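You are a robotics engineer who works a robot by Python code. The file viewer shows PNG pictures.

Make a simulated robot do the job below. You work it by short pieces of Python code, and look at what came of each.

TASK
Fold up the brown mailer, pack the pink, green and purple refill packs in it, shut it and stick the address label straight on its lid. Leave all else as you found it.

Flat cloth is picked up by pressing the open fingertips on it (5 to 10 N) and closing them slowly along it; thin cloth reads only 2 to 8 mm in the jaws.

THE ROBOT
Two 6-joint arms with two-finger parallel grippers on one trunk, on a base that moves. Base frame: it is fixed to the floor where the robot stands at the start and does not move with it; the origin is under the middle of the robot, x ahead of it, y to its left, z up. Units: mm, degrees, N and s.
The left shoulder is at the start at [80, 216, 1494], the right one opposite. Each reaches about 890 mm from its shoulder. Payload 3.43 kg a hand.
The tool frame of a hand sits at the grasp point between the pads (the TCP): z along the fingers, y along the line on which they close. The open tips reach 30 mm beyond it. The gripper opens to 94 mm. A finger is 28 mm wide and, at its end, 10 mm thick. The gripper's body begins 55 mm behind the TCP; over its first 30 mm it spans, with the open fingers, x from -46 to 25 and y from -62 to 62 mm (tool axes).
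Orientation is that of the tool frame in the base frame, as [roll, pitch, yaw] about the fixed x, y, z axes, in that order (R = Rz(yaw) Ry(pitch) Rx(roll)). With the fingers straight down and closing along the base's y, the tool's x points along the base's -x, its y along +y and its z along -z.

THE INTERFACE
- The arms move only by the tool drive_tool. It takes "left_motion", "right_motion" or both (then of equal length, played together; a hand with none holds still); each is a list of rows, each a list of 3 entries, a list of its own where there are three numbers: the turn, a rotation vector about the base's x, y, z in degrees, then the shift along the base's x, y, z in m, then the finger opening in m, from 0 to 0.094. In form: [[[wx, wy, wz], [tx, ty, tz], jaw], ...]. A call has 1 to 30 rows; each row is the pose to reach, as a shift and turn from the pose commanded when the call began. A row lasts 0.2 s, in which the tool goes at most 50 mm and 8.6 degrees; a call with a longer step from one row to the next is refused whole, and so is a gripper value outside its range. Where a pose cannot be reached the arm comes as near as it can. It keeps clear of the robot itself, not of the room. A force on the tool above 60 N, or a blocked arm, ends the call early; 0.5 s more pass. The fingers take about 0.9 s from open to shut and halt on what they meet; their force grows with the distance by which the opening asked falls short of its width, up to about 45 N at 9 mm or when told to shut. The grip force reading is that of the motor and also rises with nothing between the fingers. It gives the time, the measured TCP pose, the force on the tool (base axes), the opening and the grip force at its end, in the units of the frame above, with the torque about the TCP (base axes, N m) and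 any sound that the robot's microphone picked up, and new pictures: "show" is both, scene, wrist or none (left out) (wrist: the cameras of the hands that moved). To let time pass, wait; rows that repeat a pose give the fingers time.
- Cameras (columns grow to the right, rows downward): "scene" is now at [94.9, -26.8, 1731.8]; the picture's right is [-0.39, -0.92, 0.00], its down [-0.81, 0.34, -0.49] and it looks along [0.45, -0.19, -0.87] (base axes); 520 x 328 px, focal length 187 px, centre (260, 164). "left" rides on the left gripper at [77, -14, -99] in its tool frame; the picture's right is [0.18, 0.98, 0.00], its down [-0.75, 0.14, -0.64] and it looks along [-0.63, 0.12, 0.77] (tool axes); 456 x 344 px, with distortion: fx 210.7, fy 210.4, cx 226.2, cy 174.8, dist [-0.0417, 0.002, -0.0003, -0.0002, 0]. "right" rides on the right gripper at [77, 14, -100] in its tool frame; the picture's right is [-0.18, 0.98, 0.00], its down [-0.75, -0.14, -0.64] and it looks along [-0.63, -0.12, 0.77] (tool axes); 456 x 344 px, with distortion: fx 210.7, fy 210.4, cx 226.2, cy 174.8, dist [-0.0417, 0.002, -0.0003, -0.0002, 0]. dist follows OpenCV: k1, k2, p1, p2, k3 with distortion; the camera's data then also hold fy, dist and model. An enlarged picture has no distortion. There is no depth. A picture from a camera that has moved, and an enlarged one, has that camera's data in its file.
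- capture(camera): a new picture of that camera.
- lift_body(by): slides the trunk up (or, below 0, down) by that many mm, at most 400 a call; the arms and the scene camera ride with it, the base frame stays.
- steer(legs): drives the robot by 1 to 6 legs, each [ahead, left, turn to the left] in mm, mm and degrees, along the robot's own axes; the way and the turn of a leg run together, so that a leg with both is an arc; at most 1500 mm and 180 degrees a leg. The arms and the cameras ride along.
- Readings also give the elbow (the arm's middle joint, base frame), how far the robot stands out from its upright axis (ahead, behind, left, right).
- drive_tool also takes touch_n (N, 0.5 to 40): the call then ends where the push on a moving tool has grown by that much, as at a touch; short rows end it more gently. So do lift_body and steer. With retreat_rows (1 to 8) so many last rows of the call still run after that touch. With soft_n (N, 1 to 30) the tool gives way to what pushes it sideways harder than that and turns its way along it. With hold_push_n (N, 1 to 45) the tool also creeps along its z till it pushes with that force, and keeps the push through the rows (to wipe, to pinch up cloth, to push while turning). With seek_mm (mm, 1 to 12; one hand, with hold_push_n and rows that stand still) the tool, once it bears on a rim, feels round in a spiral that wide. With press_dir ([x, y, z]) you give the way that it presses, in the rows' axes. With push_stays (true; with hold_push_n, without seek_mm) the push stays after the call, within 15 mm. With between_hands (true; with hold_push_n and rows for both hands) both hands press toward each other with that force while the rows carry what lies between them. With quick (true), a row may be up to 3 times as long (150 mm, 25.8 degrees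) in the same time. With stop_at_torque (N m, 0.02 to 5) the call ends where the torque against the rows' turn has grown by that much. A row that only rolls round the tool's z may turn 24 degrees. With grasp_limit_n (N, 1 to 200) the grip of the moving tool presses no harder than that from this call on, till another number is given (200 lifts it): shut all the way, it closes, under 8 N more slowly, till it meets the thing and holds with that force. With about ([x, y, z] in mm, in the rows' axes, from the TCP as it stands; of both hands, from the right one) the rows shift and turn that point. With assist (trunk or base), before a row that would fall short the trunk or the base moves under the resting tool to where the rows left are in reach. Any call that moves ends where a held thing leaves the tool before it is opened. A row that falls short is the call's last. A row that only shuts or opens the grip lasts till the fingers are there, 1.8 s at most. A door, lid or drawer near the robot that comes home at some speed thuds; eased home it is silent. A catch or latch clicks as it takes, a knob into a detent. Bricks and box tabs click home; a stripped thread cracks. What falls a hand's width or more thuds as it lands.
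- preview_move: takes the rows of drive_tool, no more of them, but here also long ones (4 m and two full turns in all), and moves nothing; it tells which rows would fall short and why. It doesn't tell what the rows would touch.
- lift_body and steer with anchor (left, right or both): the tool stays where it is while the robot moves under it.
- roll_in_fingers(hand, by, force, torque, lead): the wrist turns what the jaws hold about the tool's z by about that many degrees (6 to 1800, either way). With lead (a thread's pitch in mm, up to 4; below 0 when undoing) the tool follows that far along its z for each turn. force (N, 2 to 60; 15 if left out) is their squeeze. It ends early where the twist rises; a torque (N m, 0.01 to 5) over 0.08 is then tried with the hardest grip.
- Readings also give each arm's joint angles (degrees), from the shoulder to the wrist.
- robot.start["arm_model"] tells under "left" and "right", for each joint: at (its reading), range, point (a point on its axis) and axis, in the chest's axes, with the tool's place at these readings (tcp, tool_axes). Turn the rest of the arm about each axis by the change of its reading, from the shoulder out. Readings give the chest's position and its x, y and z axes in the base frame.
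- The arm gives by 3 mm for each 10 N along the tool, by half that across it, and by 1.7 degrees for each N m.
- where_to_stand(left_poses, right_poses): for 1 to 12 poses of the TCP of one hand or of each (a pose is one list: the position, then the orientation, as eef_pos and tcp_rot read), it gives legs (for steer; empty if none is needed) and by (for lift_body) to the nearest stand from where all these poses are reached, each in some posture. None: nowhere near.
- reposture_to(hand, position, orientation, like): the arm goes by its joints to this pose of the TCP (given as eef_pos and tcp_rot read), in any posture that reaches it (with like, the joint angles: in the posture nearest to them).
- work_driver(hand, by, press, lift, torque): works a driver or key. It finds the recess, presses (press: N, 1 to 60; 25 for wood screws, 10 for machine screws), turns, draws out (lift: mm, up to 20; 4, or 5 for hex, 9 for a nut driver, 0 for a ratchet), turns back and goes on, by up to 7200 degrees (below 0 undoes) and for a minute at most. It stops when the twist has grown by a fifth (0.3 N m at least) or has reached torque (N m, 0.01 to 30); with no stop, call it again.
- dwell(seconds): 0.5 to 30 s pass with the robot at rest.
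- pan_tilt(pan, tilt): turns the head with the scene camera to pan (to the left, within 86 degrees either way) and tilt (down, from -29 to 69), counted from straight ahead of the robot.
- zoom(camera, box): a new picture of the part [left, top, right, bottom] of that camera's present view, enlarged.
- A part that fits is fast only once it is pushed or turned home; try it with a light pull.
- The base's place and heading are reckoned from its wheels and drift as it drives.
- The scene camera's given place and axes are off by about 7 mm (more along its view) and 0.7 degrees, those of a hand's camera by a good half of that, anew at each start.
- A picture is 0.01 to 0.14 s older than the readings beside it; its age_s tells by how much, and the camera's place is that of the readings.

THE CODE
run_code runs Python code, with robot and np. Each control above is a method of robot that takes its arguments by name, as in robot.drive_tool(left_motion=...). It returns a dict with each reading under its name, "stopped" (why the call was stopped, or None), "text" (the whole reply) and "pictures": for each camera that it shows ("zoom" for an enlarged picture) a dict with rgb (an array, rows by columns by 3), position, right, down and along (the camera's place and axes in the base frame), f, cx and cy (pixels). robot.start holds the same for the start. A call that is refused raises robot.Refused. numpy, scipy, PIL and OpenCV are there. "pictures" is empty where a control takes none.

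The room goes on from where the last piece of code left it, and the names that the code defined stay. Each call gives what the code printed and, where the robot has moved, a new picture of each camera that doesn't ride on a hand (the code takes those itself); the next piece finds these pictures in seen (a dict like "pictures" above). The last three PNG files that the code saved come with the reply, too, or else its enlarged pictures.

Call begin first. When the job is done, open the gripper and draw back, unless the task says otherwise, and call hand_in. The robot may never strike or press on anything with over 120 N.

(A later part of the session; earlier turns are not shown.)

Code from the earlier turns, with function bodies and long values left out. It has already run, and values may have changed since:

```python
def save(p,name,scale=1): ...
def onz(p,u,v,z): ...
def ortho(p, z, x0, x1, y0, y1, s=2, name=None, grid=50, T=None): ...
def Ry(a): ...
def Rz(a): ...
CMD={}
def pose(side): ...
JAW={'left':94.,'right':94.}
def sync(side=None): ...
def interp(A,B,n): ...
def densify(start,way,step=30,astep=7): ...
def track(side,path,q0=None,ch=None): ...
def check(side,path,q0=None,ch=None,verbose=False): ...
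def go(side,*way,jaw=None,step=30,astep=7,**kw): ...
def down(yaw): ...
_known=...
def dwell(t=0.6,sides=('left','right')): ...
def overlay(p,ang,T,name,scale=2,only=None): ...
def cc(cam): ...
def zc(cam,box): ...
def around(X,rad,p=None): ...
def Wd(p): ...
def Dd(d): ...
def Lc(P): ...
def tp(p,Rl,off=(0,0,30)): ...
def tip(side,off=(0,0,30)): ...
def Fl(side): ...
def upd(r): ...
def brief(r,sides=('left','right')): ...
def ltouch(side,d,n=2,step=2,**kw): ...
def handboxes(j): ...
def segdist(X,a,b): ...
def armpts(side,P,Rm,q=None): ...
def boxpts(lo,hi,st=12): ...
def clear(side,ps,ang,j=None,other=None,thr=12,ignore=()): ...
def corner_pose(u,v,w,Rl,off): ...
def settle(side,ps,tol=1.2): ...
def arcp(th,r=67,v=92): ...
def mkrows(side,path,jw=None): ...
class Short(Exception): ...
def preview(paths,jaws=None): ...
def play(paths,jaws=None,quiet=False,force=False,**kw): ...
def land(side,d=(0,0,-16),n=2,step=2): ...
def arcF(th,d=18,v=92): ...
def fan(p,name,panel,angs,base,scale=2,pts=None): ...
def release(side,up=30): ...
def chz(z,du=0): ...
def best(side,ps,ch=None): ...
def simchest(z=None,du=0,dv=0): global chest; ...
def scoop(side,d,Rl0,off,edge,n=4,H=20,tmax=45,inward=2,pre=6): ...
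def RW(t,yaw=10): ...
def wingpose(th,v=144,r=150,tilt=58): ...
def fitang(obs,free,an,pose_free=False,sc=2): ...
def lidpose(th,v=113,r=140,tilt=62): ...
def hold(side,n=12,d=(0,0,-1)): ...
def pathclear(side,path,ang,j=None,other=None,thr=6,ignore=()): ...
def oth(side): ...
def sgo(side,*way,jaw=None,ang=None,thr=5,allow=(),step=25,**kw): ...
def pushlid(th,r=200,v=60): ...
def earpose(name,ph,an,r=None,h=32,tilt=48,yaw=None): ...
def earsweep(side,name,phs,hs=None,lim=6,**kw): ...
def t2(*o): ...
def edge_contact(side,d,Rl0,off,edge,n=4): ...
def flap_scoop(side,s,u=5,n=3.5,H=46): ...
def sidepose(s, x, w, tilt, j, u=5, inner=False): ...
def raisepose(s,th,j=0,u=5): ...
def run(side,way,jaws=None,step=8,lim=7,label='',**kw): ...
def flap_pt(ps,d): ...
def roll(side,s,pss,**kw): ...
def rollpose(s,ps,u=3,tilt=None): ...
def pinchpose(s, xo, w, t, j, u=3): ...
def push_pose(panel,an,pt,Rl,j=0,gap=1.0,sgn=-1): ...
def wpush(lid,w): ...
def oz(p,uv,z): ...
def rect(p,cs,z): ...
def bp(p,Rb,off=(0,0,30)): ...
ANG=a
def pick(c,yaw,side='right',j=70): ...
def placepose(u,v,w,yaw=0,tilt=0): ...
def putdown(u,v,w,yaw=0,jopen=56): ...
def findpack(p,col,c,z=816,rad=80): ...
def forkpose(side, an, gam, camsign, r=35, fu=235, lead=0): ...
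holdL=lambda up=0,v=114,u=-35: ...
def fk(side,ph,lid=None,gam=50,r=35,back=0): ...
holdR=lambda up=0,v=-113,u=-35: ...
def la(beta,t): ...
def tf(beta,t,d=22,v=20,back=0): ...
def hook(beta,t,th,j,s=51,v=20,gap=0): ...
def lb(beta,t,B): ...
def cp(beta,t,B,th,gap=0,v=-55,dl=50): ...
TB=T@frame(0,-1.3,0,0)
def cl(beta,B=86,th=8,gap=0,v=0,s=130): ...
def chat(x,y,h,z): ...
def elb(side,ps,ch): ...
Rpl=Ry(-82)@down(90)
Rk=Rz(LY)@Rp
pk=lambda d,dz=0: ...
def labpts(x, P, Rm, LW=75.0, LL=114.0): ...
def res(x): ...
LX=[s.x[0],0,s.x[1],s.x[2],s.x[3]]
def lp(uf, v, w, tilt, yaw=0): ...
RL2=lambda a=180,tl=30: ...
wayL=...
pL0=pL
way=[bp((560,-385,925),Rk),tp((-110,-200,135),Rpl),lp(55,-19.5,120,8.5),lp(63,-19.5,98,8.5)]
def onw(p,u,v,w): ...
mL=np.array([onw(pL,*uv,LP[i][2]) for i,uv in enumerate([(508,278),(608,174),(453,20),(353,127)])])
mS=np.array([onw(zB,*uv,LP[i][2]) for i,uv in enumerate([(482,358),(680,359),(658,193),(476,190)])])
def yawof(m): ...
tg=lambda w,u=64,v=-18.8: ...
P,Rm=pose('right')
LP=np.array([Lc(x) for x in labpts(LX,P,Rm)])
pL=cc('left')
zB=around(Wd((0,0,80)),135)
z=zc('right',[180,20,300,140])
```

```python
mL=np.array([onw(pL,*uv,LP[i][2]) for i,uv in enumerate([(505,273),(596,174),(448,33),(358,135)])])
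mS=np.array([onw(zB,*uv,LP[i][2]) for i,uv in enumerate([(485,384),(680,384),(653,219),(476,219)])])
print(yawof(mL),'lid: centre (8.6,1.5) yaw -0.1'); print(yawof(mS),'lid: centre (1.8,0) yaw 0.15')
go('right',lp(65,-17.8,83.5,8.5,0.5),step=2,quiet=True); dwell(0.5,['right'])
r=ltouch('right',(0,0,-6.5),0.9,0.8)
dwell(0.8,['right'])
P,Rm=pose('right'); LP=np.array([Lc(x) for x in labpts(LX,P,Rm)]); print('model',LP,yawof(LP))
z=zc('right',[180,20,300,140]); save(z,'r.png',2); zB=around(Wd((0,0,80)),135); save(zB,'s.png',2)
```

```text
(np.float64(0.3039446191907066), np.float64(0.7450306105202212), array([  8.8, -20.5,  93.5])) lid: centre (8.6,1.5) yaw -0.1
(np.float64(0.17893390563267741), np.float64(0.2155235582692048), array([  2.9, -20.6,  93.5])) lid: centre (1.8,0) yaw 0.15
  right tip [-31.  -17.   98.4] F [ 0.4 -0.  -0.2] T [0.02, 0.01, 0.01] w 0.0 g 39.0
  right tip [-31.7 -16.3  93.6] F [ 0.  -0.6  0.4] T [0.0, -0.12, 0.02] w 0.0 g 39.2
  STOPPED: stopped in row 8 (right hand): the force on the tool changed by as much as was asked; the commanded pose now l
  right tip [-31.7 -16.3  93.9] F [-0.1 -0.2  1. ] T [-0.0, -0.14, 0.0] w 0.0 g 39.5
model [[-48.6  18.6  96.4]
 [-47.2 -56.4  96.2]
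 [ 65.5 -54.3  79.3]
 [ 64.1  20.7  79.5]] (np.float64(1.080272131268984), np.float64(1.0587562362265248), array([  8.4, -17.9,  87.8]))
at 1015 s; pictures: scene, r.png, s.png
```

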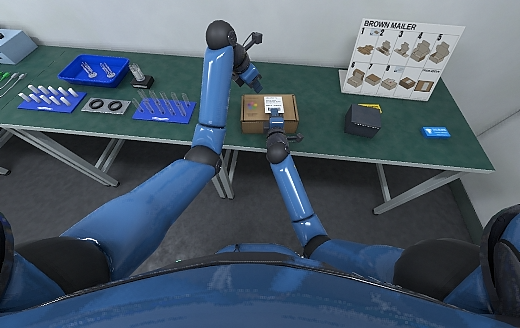

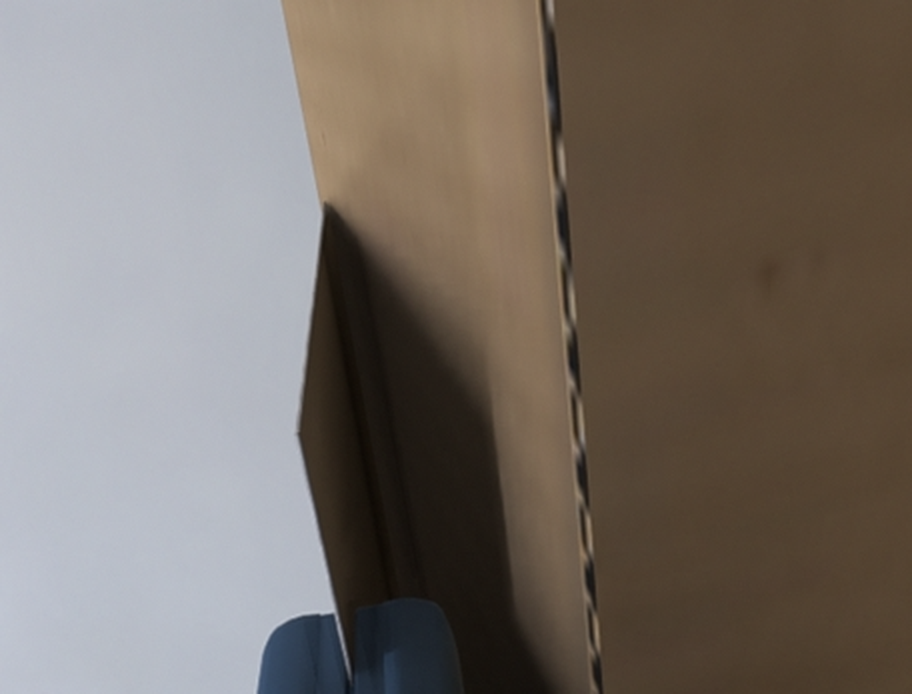

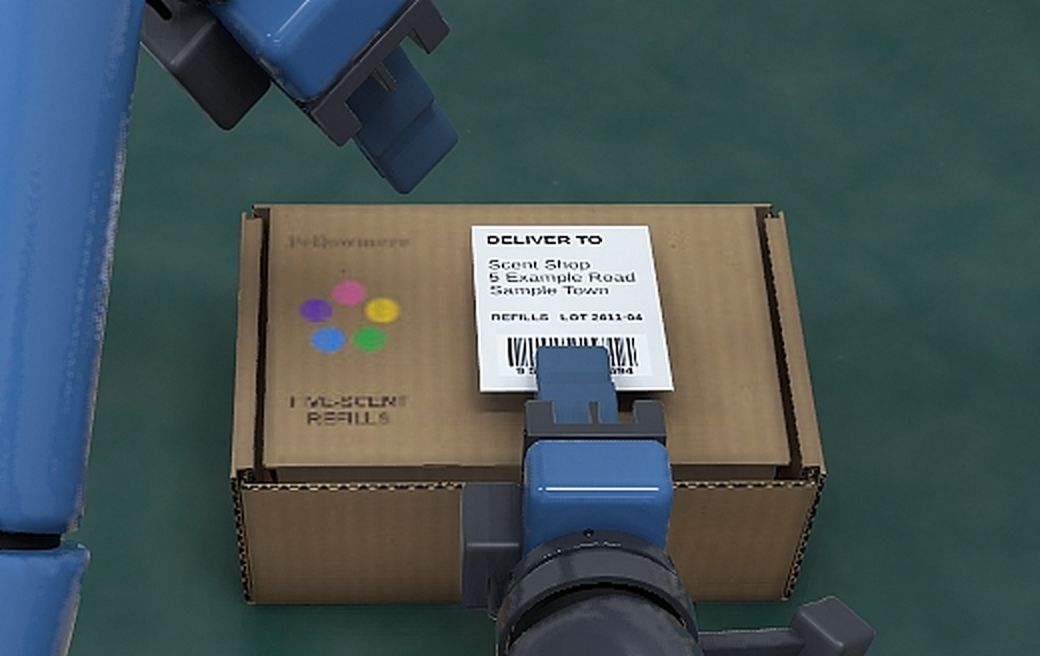

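```python
for yaw in(0,-10):
  for tl in(20,28,35,42):
    Rl=Rz(yaw)@Ry(-tl)@down(180); ps=tp((45,-18,88),Rl)
    path=densify(CMD['left'],[tp((30,0,150),Rl),ps],25,7); c=check('left',path)
    print(yaw,tl,np.round(c,1),np.round(track('left',path)[-1][1]),{k:v for k,v in clear('left',ps,ANG,36,oth('left')).items() if 'lid' not in k})
```

```text
0 20 [ -6.1 353.4] [ -26.   61.    0.   44.   -9.  -86. -154.] {}
0 28 [ -6.4 353.4] [ -27.   53.    0.   56.  -13.  -84. -154.] {}
0 35 [ -6.7 353.3] [ -28.   48.    0.   64.  -16.  -81. -153.] {'block/OTHER': 25.1}
0 42 [ -5.3 353.9] [ -29.   43.    0.   69.  -20.  -76. -152.] {'F-/OTHER': 30.0, 'body/OTHER': 28.1, 'block/OTHER': 13.5, 'arm/OTHER': 27.3, 'arm/arm': 23.0}
-10 20 [ -7.8 353.5] [ -25.   59.    0.   47.   -5.  -86. -165.] {}
-10 28 [ -7.6 353.5] [ -26.   52.    0.   59.   -8.  -84. -165.] {}
-10 35 [ -7.4 353.4] [ -26.   46.    0.   67.  -10.  -80. -164.] {'block/OTHER': 24.3}
-10 42 [ -7.2 353.1] [ -27.   41.    0.   73.  -12.  -74. -163.] {'F+/OTHER': 27.5, 'body/OTHER': 27.8, 'block/OTHER': 12.6}
at 1015 s; pictures: none, as the robot has not moved
```

```python
RP=Ry(-26)@down(-179.9)
way=[tp((0,40,200),Rz(-50)@Ry(-32)@down(120)),tp((20,35,205),Rz(-40)@Ry(-34)@down(50)),tp((30,30,205),Rz(-30)@Ry(-34)@down(-20)),tp((35,15,195),Rz(-15)@Ry(-32)@down(-100)),tp((40,-10,160),Ry(-28)@down(-179.9)),tp((48,-18,100),RP)]
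path=densify(CMD['left'],way,25,7); print(len(path),check('left',path),pathclear('left',path,ANG,30,oth('left'),15))
sgo('left',*way[:3],jaw=30,quiet=True)
sgo('left',*way[3:],quiet=True,step=15); settle('left',way[-1],0.8)
dwell(0.6)
pL=cc('left'); save(pL,'l.png',2); z=zc('right',[150,20,290,160]); save(z,'r.png',2)
```

```text
49 (np.float64(5.042894386047465), np.float64(7.0547930690799205)) {}
  left tip [ 45.5 -17.9  99.4] F [-0.2  0.2 -0. ] T [-0.01, -0.01, -0.02] w 30.1 g 0.1
  right tip [-31.7 -16.4  93.9] F [0.1 0.2 1.2] T [-0.04, -0.15, -0.01] w 0.0 g 39.8
at 1028 s; pictures: scene, l.png, r.png
```

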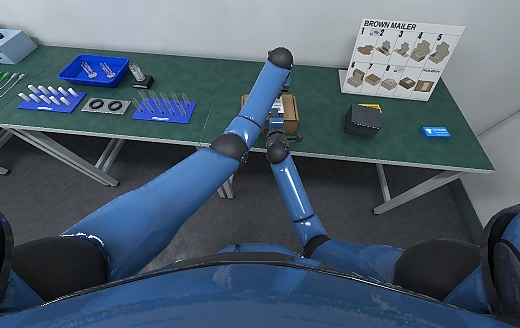

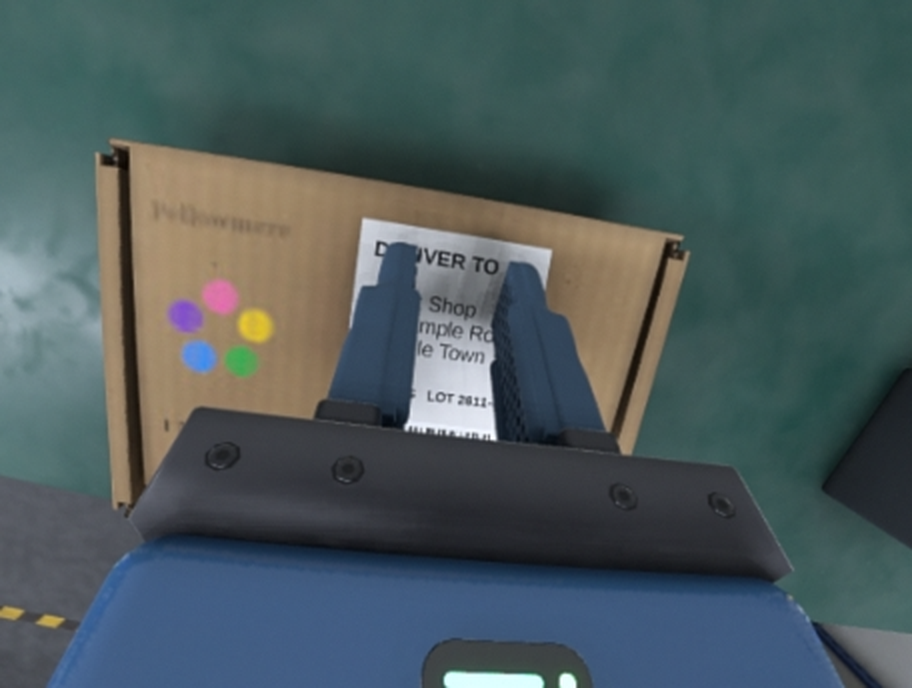

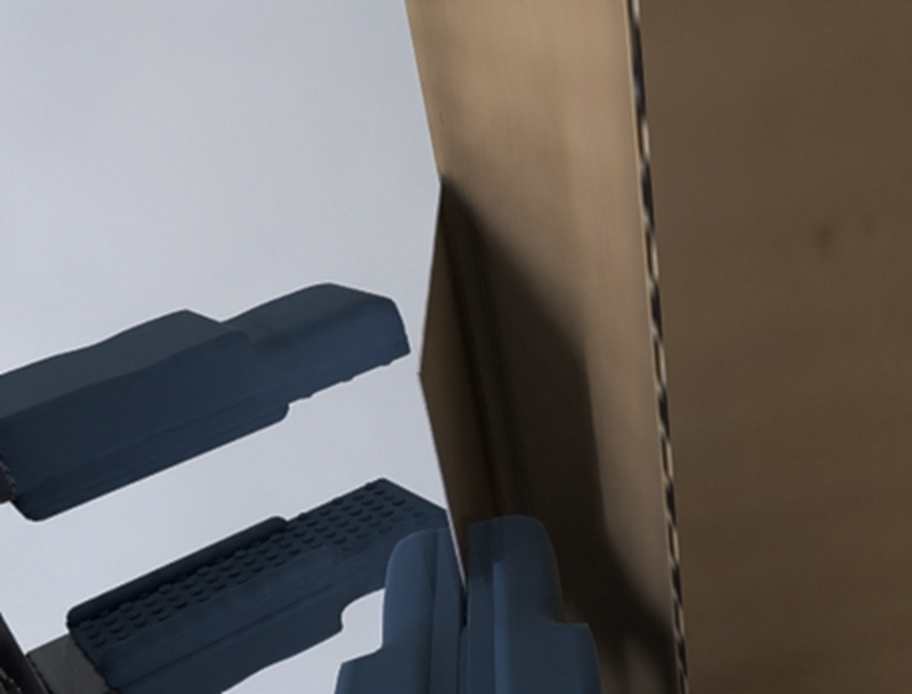

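```python
go('left',tp((59,-18,96),RP),step=5,quiet=True); settle('left',tp((59,-18,96),RP),0.8)
land('left',(0,0,-11),1.2,1.2)
hold('left',4)
dwell(0.6)
sync('right'); P,Rm=pose('right')
def rrows(ds,js): return [[[0,0,0],(np.array(d)/1000).tolist(),j/1000] for d,j in zip(ds,js)]
r=upd(robot.drive_tool(right_motion=rrows([(0,0,0.5),(0,0,1),(0,0,1),(0,0,1)],[7,7,7,7]))); JAW['right']=7; sync('right'); brief(r)
dwell(0.6)
z=zc('right',[150,20,290,160]); save(z,'r0.png',2); pL=cc('left'); save(pL,'l.png',2)
```

```text
left tip [ 58.8 -19.2  88.7] F [0.2 0.4 0.5] T [0.0, 0.0, 0.0] w 30.1 g 0.0
  STOPPED: stopped in row 9 (left hand): the force on the tool changed by as much as was asked; the commanded pose now li
  left tip [ 58.8 -19.3  88.6] F [-0.3  0.6  3.2] T [0.03, 0.02, 0.01] w 30.1 g 0.2
  left tip [ 58.8 -19.3  88.7] F [-0.6  0.5  3.6] T [0.03, -0.01, 0.0] w 30.1 g 0.1
  right tip [-31.7 -16.4  94. ] F [0.8 0.1 0. ] T [0.02, -0.09, 0.02] w 0.0 g 39.8
  left tip [ 58.8 -19.4  88.3] F [0.  0.1 4.1] T [0.08, 0.01, 0.0] w 30.1 g 0.2
  right tip [-31.2 -16.3  94.3] F [ 0.6 -0.2 -1.1] T [-0.01, 0.03, -0.02] w 6.1 g 0.4
  left tip [ 58.8 -19.4  88.3] F [-0.7  0.5  4.1] T [0.08, 0.01, 0.0] w 30.1 g 0.3
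  right tip [-31.2 -16.3  94.3] F [ 0.5 -0.  -1.3] T [-0.01, 0.0, 0.02] w 6.1 g 0.6
at 1037 s; pictures: scene, r0.png, l.png
```

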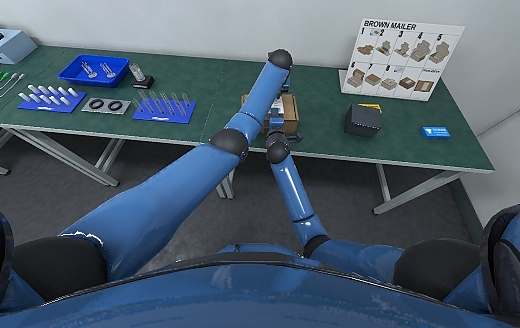

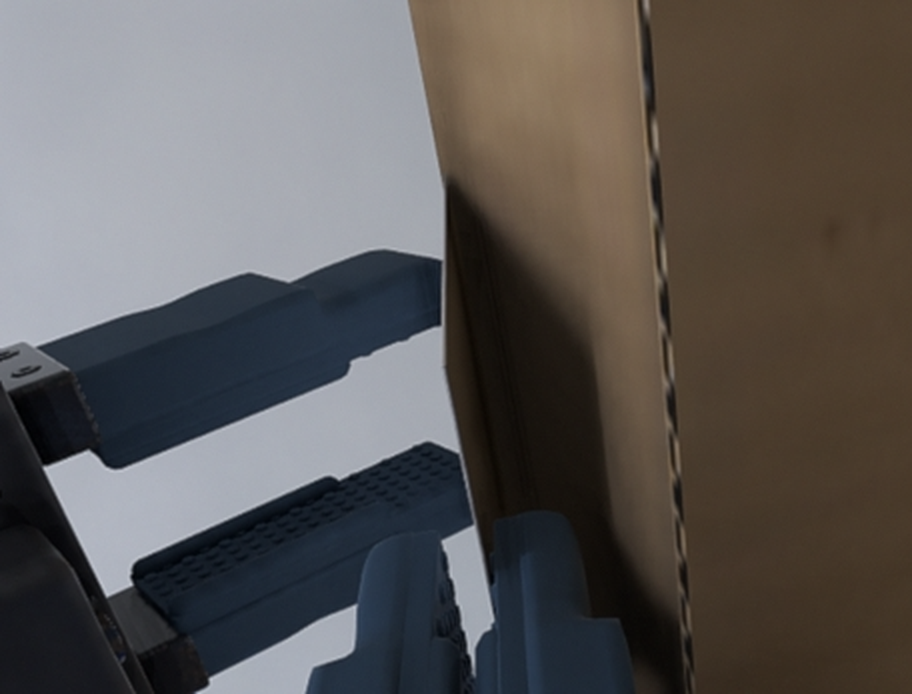

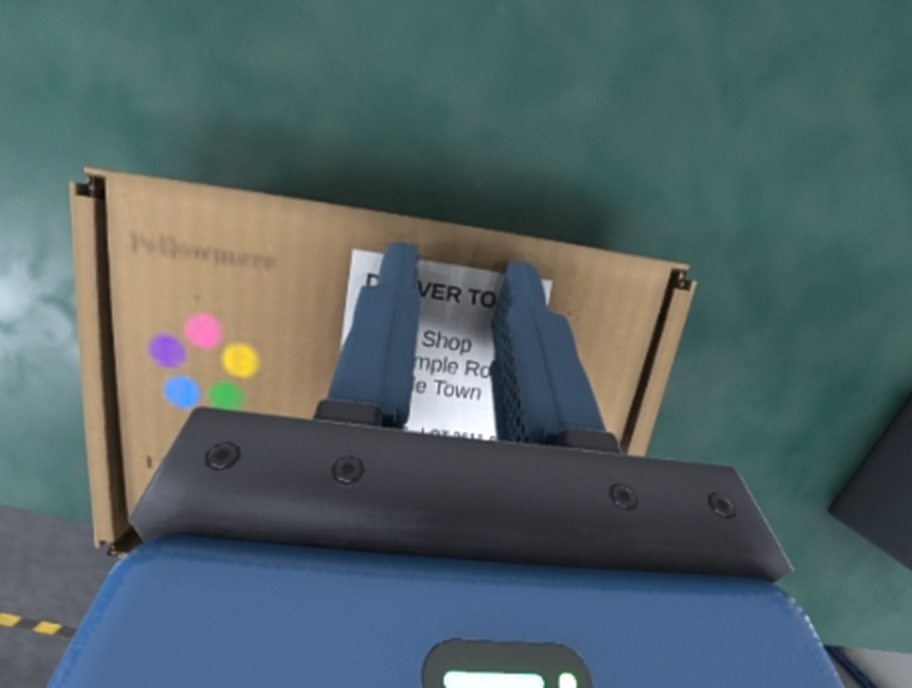

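```python
ds=[Dd((-x,0,0.06*x)) for x in np.arange(2,32,2.)]
r=upd(robot.drive_tool(right_motion=rrows(ds,[7]*len(ds)))); sync('right'); brief(r)
dwell(1.0)
z=zc('right',[150,20,290,160]); save(z,'r0.png',2); pL=cc('left'); save(pL,'l.png',2)
```

```text
left tip [ 59.8 -18.1  85.3] F [-0.6  0.9  3.3] T [0.03, -0.02, -0.02] w 30.3 g 0.2
  right tip [-62.  -16.5  98. ] F [0.6 0.5 0.3] T [-0.0, -0.02, 0.02] w 6.0 g 0.0
  left tip [ 59.8 -18.1  85.3] F [-0.4  0.5  4. ] T [0.03, 0.03, 0.02] w 30.3 g 0.4
  right tip [-61.9 -16.5  98.1] F [ 0.   0.2 -0.1] T [0.03, 0.02, -0.03] w 6.0 g 0.1
at 1041 s; pictures: scene, r0.png, l.png
```

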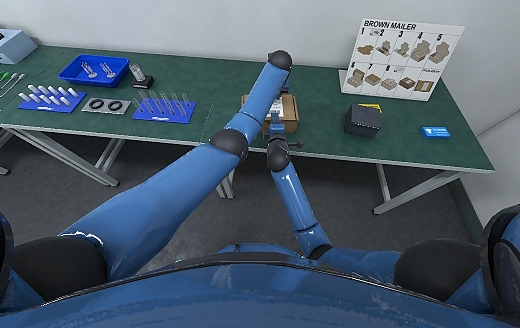

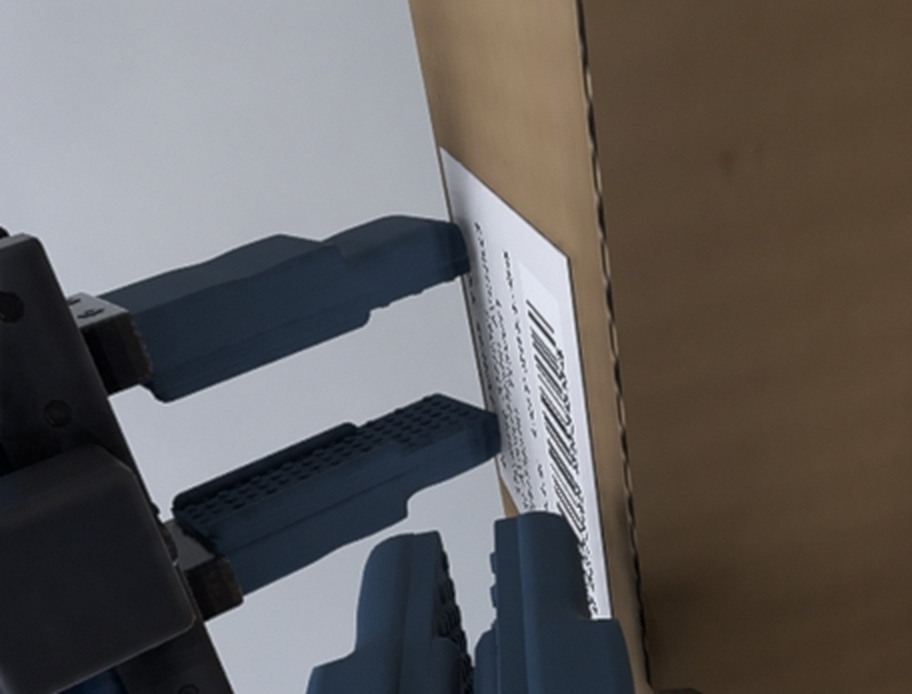

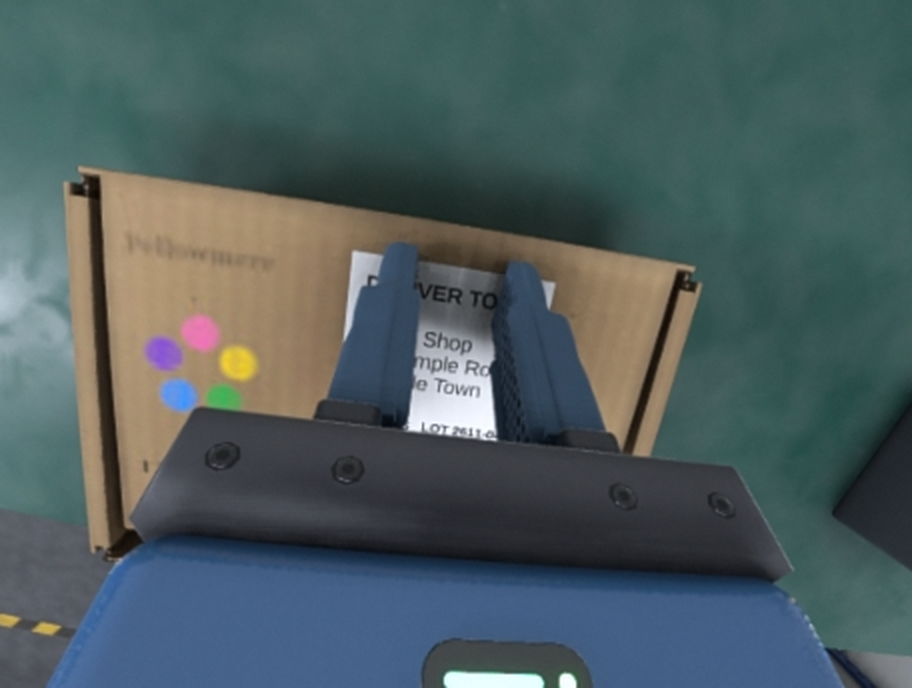

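```python
sgo('right',tp((-95,-25,108),Ry(-80)@down(90)),tp((-120,-120,140),Ry(-75)@down(90)),tp((-110,-215,160),Ry(-65)@down(90)),jaw=30,quiet=True,thr=3)
sync('left'); hold('left',12); dwell(1.5,['left'])
release('left',25)
sgo('left',tp((-35,-18,165),Ry(-34)@down(-179.9)),quiet=True); dwell(0.5,['left'])
pL=cc('left'); save(pL,'l.png',2)
ortho(pL,78.5,-100,100,-130,130,s=4,name='o.png',grid=20,T=TB)
```

```text
left tip [ 59.8 -18.   85.1] F [-0.3  1.  10.2] T [0.09, 0.01, -0.01] w 30.3 g 0.2
  left tip [ 59.9 -18.1  85.1] F [-0.6  1.3 10.8] T [0.13, 0.02, -0.03] w 30.3 g 0.2
  left tip [ 59.  -17.8 101.8] F [-0.2 -0.  -1. ] T [0.02, -0.01, 0.03] w 30.0 g 0.0
  left tip [-34.7 -16.8 166.2] F [-0.  -0.3  0.3] T [0.0, 0.01, 0.0] w 30.0 g 0.1
at 1050 s; pictures: scene, l.png, o.png
```

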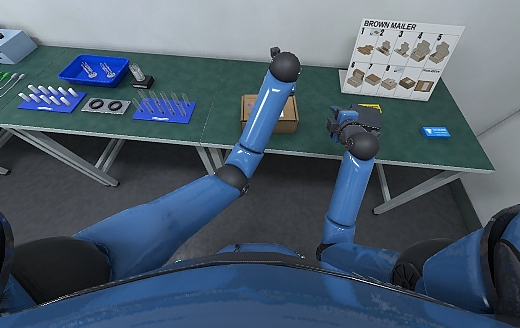

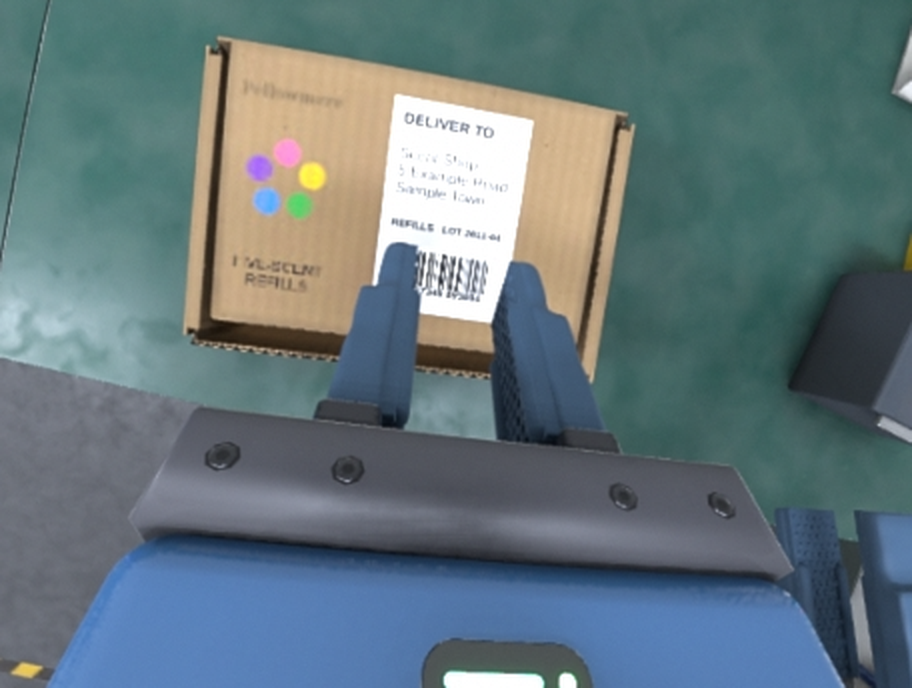

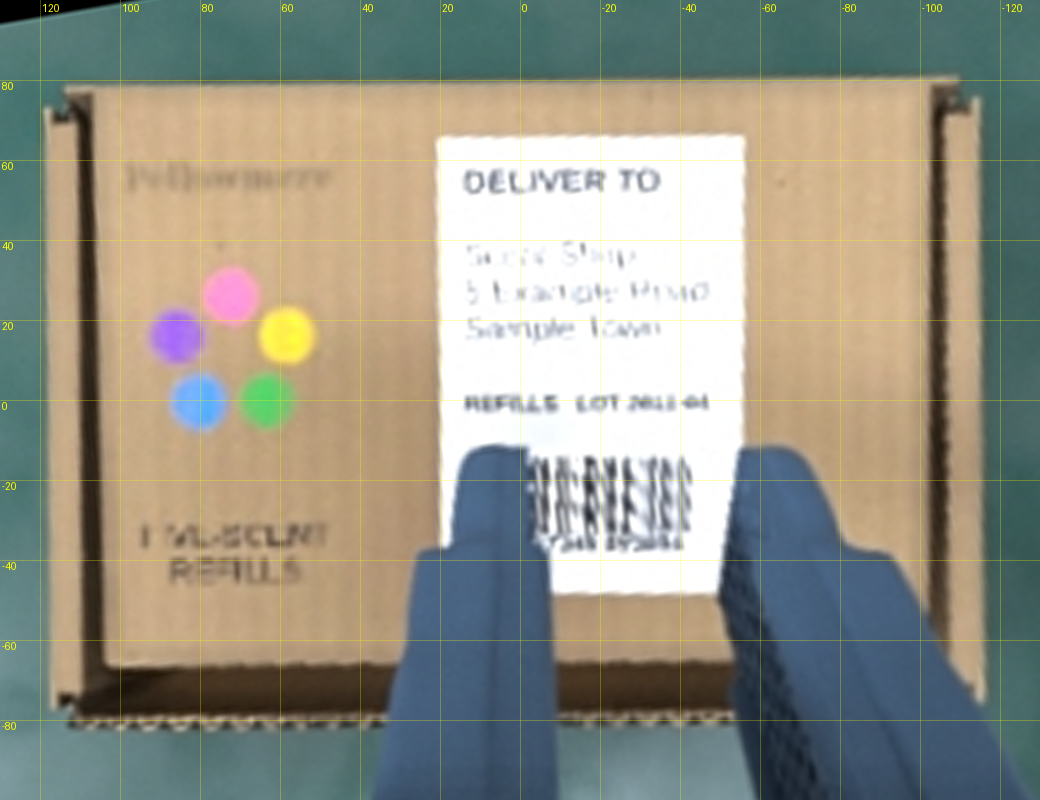

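```python
def press(uc,jaw,v=-18,n=12):
    w=85.1-(47-uc)*0.02
    go('left',tp((uc+12.6,v,w+16),RP),jaw=jaw,quiet=True,step=20)
    go('left',tp((uc+12.6,v,w+5),RP),quiet=True,step=6)
    r=ltouch('left',(0,0,-11),2,1.5,quiet=True)
    if not r['stopped']: raise Short('no touch')
    r=play({'left':[CMD['left']]*9},quiet=True,hold_push_n=n,press_dir=[0,0,-1]); 
    print('pressed',uc,jaw,tip('left'),Fl('left'),[l for l in r['text'].split('\n') if l and not l.startswith(_known)])
    sync('left'); rows=[[[0,0,0],[0,0,z/1000],JAW['left']/1000] for z in(6,14,22)]
    upd(robot.drive_tool(left_motion=rows)); sync('left')
import io,contextlib
def qpress(*a,**k):
    b=io.StringIO()
    try:
        with contextlib.redirect_stdout(b): press(*a,**k)
    except Exception:
        print(b.getvalue()); raise
    print('\n'.join(l for l in b.getvalue().split('\n') if l.startswith(('pressed','  >>','  !'))))
go('left',tp((5,-18,125),RP),quiet=True)
for uc,j in[(9,0),(-15,0),(-40,0),(-40,46),(-15,46)]: qpress(uc,j)
pL=cc('left'); save(pL,'l.png',2)
```

```text
! left off by 4.1 mm 0.6 deg
pressed 9 0 [ 22.4 -18.9  84. ] [-0.2  0.9 10.1] []
pressed -15 0 [ -0.2 -16.1  82.1] [ 1.7  0.7 10.2] []
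pressed -40 0 [-25.4 -17.   83.4] [ 0.2  0.9 10.3] []
pressed -40 46 [-27.6 -18.5  82.3] [ 0.6  1.3 10.6] []
pressed -15 46 [ -1.8 -18.6  83.2] [-0.4  1.2 10.2] []
at 1083 s; pictures: scene, l.png
```

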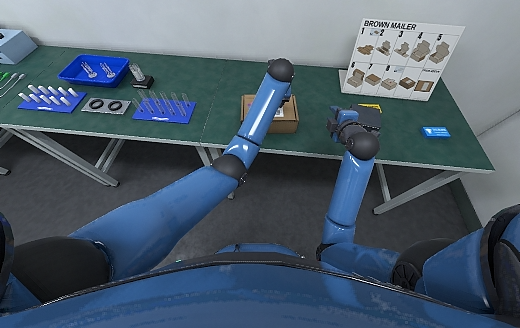

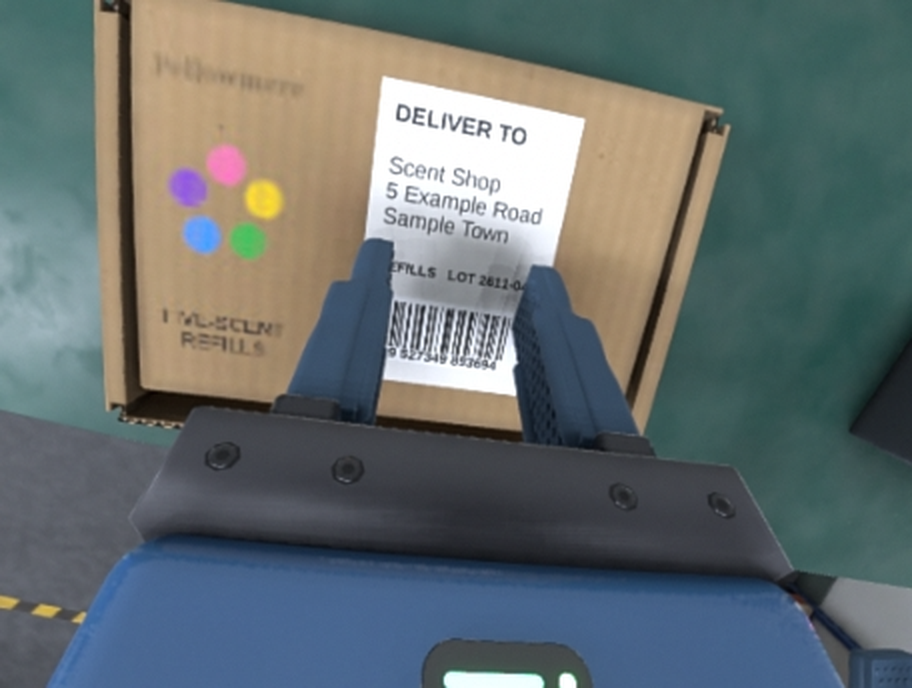

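```python
print([best('left',tp((uc+12.6,-18,85),RP)) for uc in(35,56)])
for uc,j in[(10,46),(34,46),(56,46),(56,0),(33,0)]: qpress(uc,j)
go('left',tp((-40,-18,150),Ry(-32)@down(-179.9)),quiet=True); dwell(0.5,['left'])
pL=cc('left'); ortho(pL,78.5,-100,100,-130,130,s=4,name='o.png',grid=20,T=TB); pBefore=pL
for tl in(30,45,55):
    for yaw in(30,55,80):
        Rr=Rz(yaw)@Ry(-tl)@down(0); ps=tp((5,-108,88),Rr); path=densify(CMD['right'],[tp((-30,-160,150),Rr),ps],25,7)
        print(tl,yaw,np.round(check('right',path)),clear('right',ps,None,0,('left',tp((20,-18,85),RP),0)))
```

```text
[(18, [-27, 55, 0, 52, -12, -84, -154]), (18, [-26, 61, 0, 42, -11, -79, -154])]
pressed 10 46 [ 20.8 -17.8  84.8] [ 0.  1. 10.] []
pressed 34 46 [ 46.8 -18.   85.2] [-0.8  1.1 10.4] []
pressed 56 46 [ 68.1 -16.8  86.1] [-1.   1.3 10.2] []
pressed 56 0 [ 67.8 -17.7  85.7] [-1.   1.6 10. ] []
pressed 33 0 [ 45.8 -17.8  85.3] [-0.7  0.1  9.9] []
  left tip [-40.1 -16.9 147.6] F [-0.3  0.   0.3] T [-0.0, 0.03, 0.0] w 0.0 g 35.0
30 30 [4. 7.] {'body/OTHER': 11.7}
30 55 [-0.  8.] {}
30 80 [-5. 10.] {}
45 30 [15.  7.] {'body/OTHER': 22.1}
45 55 [10.  7.] {}
45 80 [1. 9.] {}
55 30 [15.  6.] {}
55 55 [16.  6.] {}
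55 80 [4. 9.] {}
at 1115 s; pictures: scene, o.png
```

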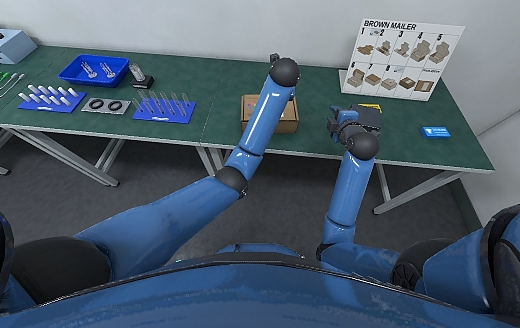

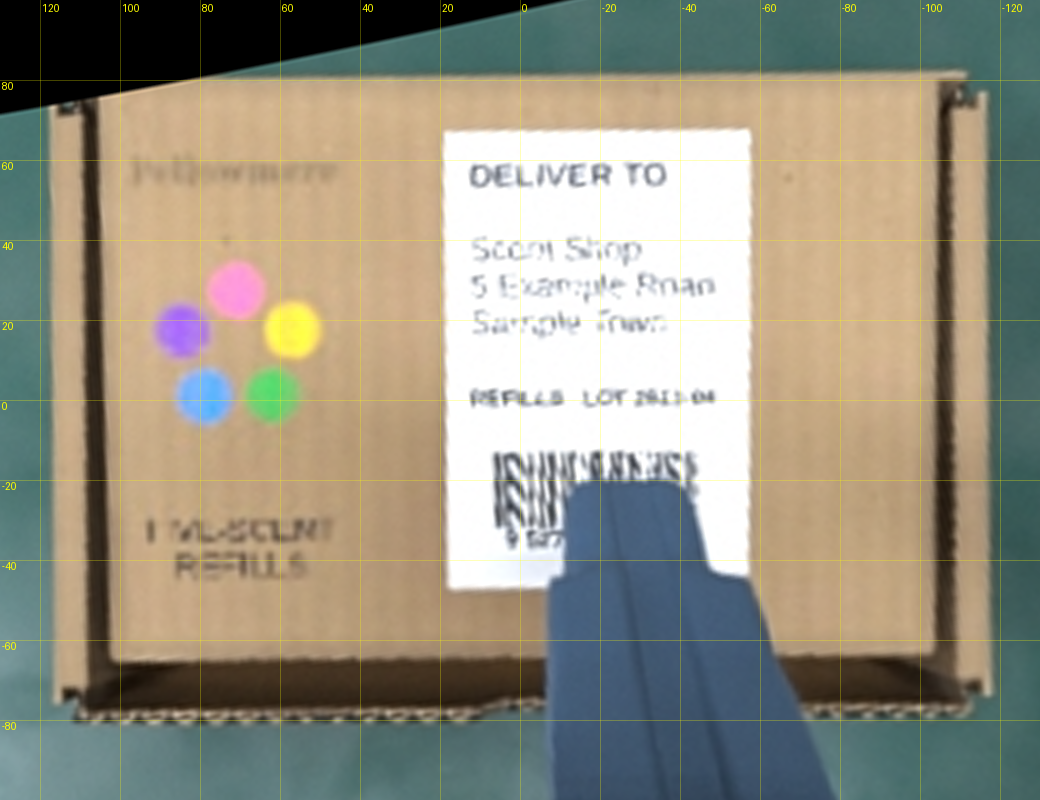

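```python
Rr=Rz(45)@Ry(-60)@down(90)
cs=np.array([[x,y,0] for x in(-14,14) for y in(-10.5,10.5)])@Rr.T; k=cs[:,1].argmax()
blk=lambda g,dw=0: tp(np.array([9,-116.5-g,58+dw])-cs[k],Rr)
way=[tp((-70,-195,130),Rz(20)@Ry(-62)@down(90)),blk(25,15),blk(1.0)]
path=densify(CMD['right'],way,25,7); print(check('right',path),pathclear('right',path,ANG,0,('left',tp((22,-10,85),RP),0),10))
sgo('right',*way[:2],jaw=0,quiet=True); go('right',way[2],step=6,quiet=True)
go('left',tp((21.6,-5,102),RP),quiet=True); go('left',tp((21.6,-5,90),RP),step=5,quiet=True)
land('left',(0,0,-11),2,1.5)
p0=cc('left'); save(p0,'l0.png',2)
A=CMD['left']; B_=(A[0]+Dd((0,-9,0)),A[1])
r=play({'left':[A]*5+interp(A,B_,9)+[B_]*2},hold_push_n=5,press_dir=[0,0,-1])
dwell(0.5)
p1=cc('left'); save(p1,'l1.png',2)
```

```text
(np.float64(17.895769160202207), np.float64(8.926150031425408)) {'f+/oR': 5.9, 'f-/oR': 2.9, 'f-/iR': 8.4, 'f+/eBR': 9.6, 'f-/eBR': 5.6}
  left tip [20.6 -4.8 84.5] F [-0.4  0.2  1.5] T [0.02, 0.01, -0.01] w 0.0 g 34.8
  STOPPED: stopped in row 5 (left hand): the force on the tool changed by as much as was asked; the commanded pose now li
  left tip [ 21.6 -10.   84.1] F [-0.2  3.1  4.5] T [0.11, 0.01, -0.04] w 0.0 g 34.6
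  left tip [ 21.6 -10.1  84. ] F [0.1 2.9 4.8] T [0.14, -0.01, 0.03] w 0.0 g 35.4
  right tip [  15.4 -129.9   48.4] F [-0.4  0.1  0.1] T [0.0, 0.0, -0.02] w 0.0 g 35.5
at 1127 s; pictures: scene, l0.png, l1.png
```

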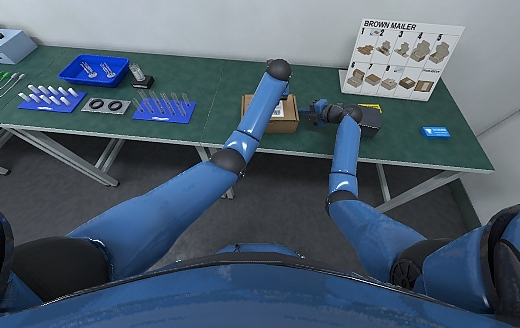

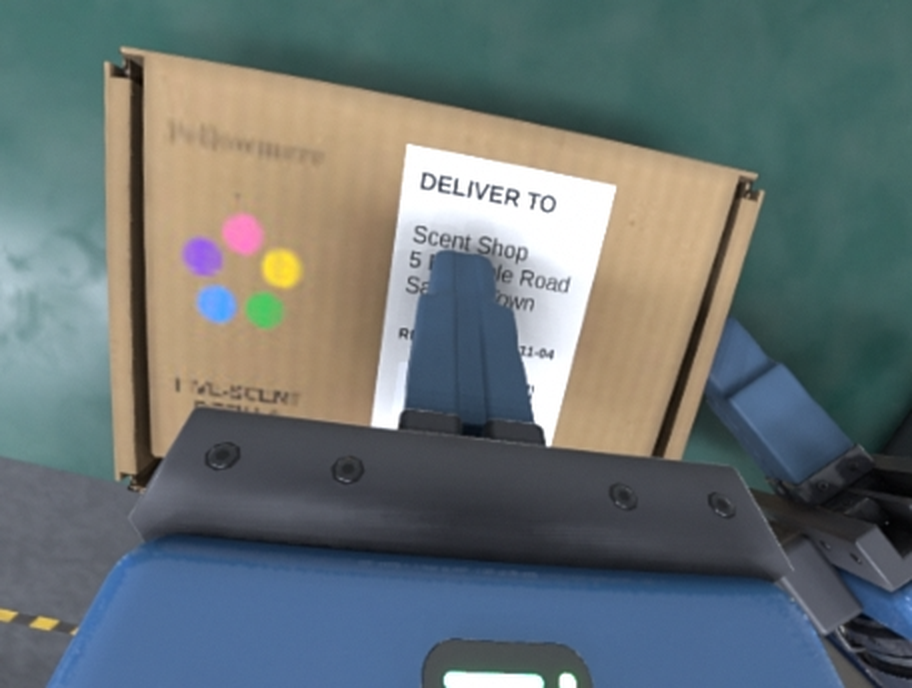

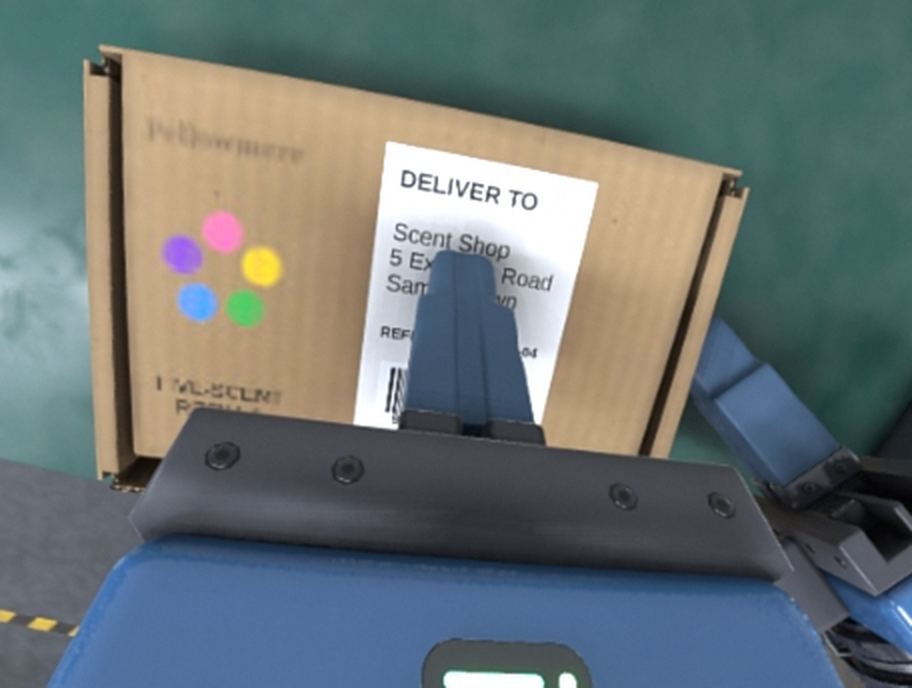

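```python
sync('left'); A=CMD['left']; B_=(A[0]+Dd((0,-32,0)),A[1])
r=play({'left':[A]*3+interp(A,B_,16)+[B_]*2},hold_push_n=8,press_dir=[0,0,-1])
dwell(0.4)
p1=cc('left'); save(p1,'l1.png',2)
release('left',30)
sync('right'); go('right',blk(14,4),blk(35,25),tp((-70,-195,140),Rz(20)@Ry(-62)@down(90)),step=15,quiet=True)
go('left',tp((-60,-18,165),Ry(-34)@down(-179.9)),jaw=70,quiet=True); dwell(1.0)
pL=cc('left'); ortho(pL,78.5,-100,100,-130,130,s=4,name='o.png',grid=20,T=TB)
```

```text
left tip [ 21.4 -44.7  83.3] F [-0.8  4.3  7.1] T [0.15, 0.02, -0.02] w 0.0 g 35.2
Traceback (most recent call last):
  File "code175", line 3, in <module>
    dwell(0.4)
    ~~~~~^^^^^
  File "code12", line 10, in dwell
    r=upd(robot.dwell(seconds=t)); brief(r,sides); return r
          ~~~~~~~~~~~^^^^^^^^^^^
Refused: 0.4 is not a number from 0.5 to 30
at 1131 s; pictures: scene
```

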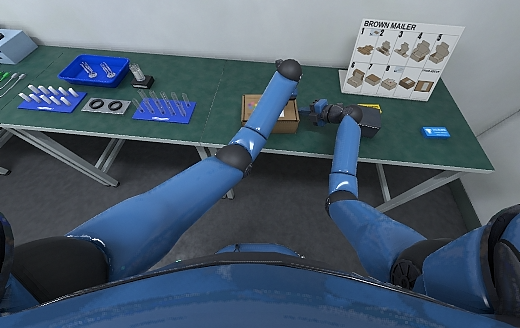

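```python
dwell(0.5)
release('left',30)
sync('right'); go('right',blk(14,4),blk(35,25),tp((-70,-195,140),Rz(20)@Ry(-62)@down(90)),step=15,quiet=True)
go('left',tp((-60,-18,165),Ry(-34)@down(-179.9)),jaw=70,quiet=True); dwell(1.0)
pL=cc('left'); ortho(pL,78.5,-100,100,-130,130,s=4,name='o.png',grid=20,T=TB)
pR=cc('right'); save(pR,'r.png',2)
```

```text
left tip [ 21.4 -44.8  83.2] F [-0.3  4.5  7.1] T [0.14, 0.04, 0.01] w 0.0 g 34.8
  right tip [  13.8 -131.5   48.3] F [-0.2 -1.2  0.9] T [0.01, -0.02, 0.02] w 0.0 g 34.9
  left tip [ 21.7 -44.7 111.3] F [ 0.2 -0.5 -0.1] T [-0.03, -0.01, -0.01] w 0.0 g 34.9
  left tip [-62.  -16.8 163.5] F [0.1 0.1 0.2] T [-0.0, -0.01, 0.0] w 69.7 g 0.1
  right tip [ -71.  -195.9  139. ] F [-0.1 -0.2  0.2] T [0.02, 0.0, 0.01] w 0.0 g 34.5
at 1137 s; pictures: scene, o.png, r.png
```

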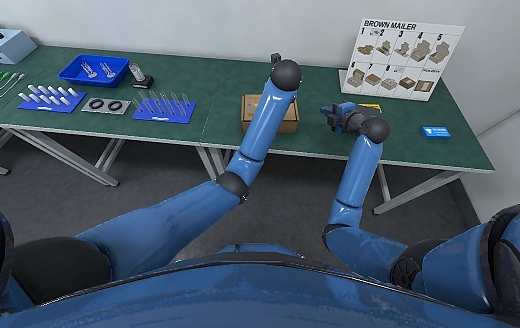

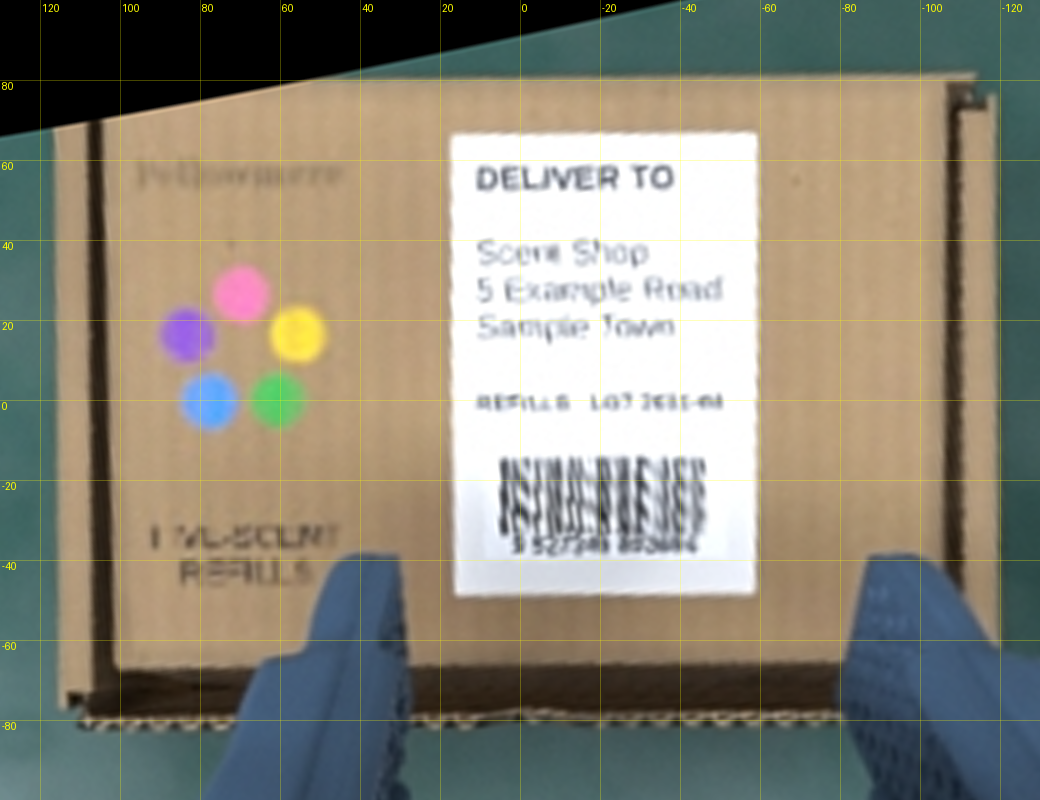

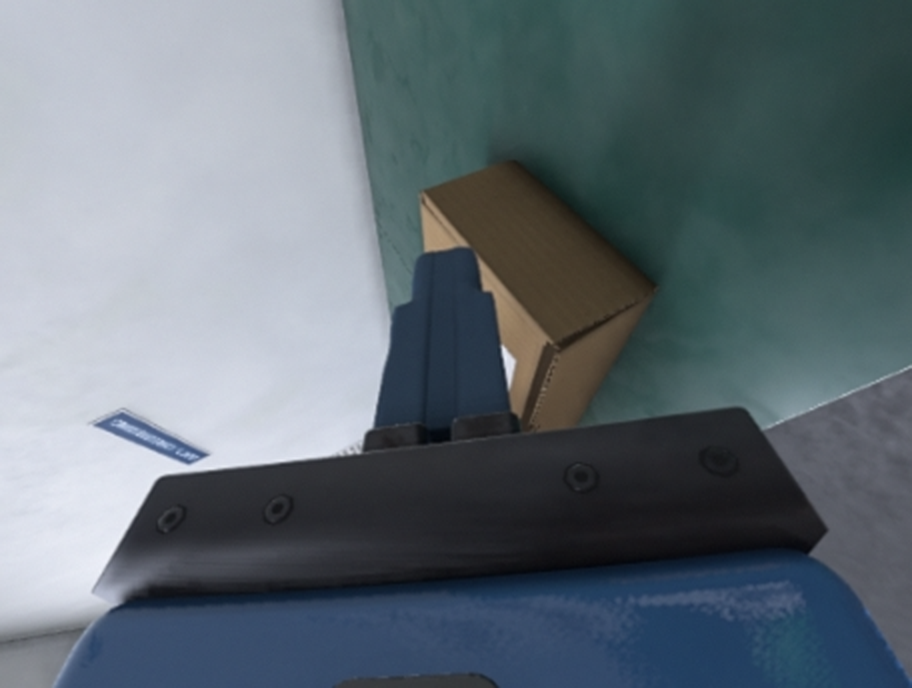

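```python
wl=[tp((-130,90,200),Rz(-10)@Ry(-45)@down(-179.9)),tp((-190,220,210),Rz(-15)@Ry(-50)@down(-179.9))]
print(check('left',densify(CMD['left'],wl,25,7)))
sgo('left',*wl,jaw=90,quiet=True)
wr=[tp((-170,-230,190),Rz(5)@Ry(-62)@down(90))]
print(check('right',densify(CMD['right'],wr,25,7)))
sgo('right',*wr,jaw=90,quiet=True)
dwell(10)
z=around(Wd((0,0,60)),150); save(z,'box.png',2)
z=zc('scene',[320,15,480,165]); save(z,'right.png',2)
z=zc('scene',[0,40,215,150]); save(z,'left.png',2)
```

```text
(np.float64(-7.472003923855624), np.float64(358.1249500768391))
[565.4 -10.4 995.6] 8.7 [ -32.7   37.7    0.   101.   -18.6 -106.3 -158.6]
[ 548.9    4.7 1000.8] 7.8 [ -31.6   34.8    0.   107.3  -17.8 -107.2 -161.6]
[ 532.4   19.8 1006. ] 7.0 [ -30.2   32.1    0.   113.3  -16.8 -108.  -164.5]
[ 516.    34.8 1011.3] 4.6 [ -28.7   29.5    0.   118.9  -15.4 -108.6 -167.4]
[ 499.5   49.9 1016.5] 1.9 [ -26.9   27.     0.   124.2  -13.7 -109.1 -170.1]
[ 483.    65.  1021.7] -0.7 [ -24.9   24.7    0.   129.2  -11.6 -109.6 -172.7]
[ 467.7   83.9 1023.1] -2.8 [ -22.    22.6    0.   133.3   -9.  -110.4 -174.8]
[ 452.5  102.8 1024.4] -4.7 [ -18.7   20.6    0.   137.    -5.9 -111.1 -176.7]
[ 437.2  121.7 1025.7] -6.7 [ -15.    18.8    0.   140.5   -2.4 -111.8 -178.7]
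[ 422.   140.6 1027.1] -7.5 [ -10.8   17.     0.   143.7    1.6 -112.4  179.5]
[ 406.7  159.6 1028.4] -5.6 [  -6.1   15.5    0.   146.4    6.1 -112.8  177.6]
[ 391.5  178.5 1029.8] -3.8 [  -0.8   14.1    0.   148.8   11.2 -113.2  175.8]
Traceback (most recent call last):
  File "code177", line 3, in <module>
    sgo('left',*wl,jaw=90,quiet=True)
    ~~~^^^^^^^^^^^^^^^^^^^^^^^^^^^^^^
  File "code49", line 17, in sgo
    return play({side:path},{side:jaw} if jaw is not None else None,**kw)
  File "code28", line 15, in play
    check(s,p,verbose=True); raise Short(f'{s}: margin {m:.1f} jump {j:.1f}')
                             ^^^^^^^^^^^^^^^^^^^^^^^^^^^^^^^^^^^^^^^^^^^^^^^^
Short: left: margin -7.5 jump 358.1
at 1137 s; pictures: none, as the robot has not moved
```

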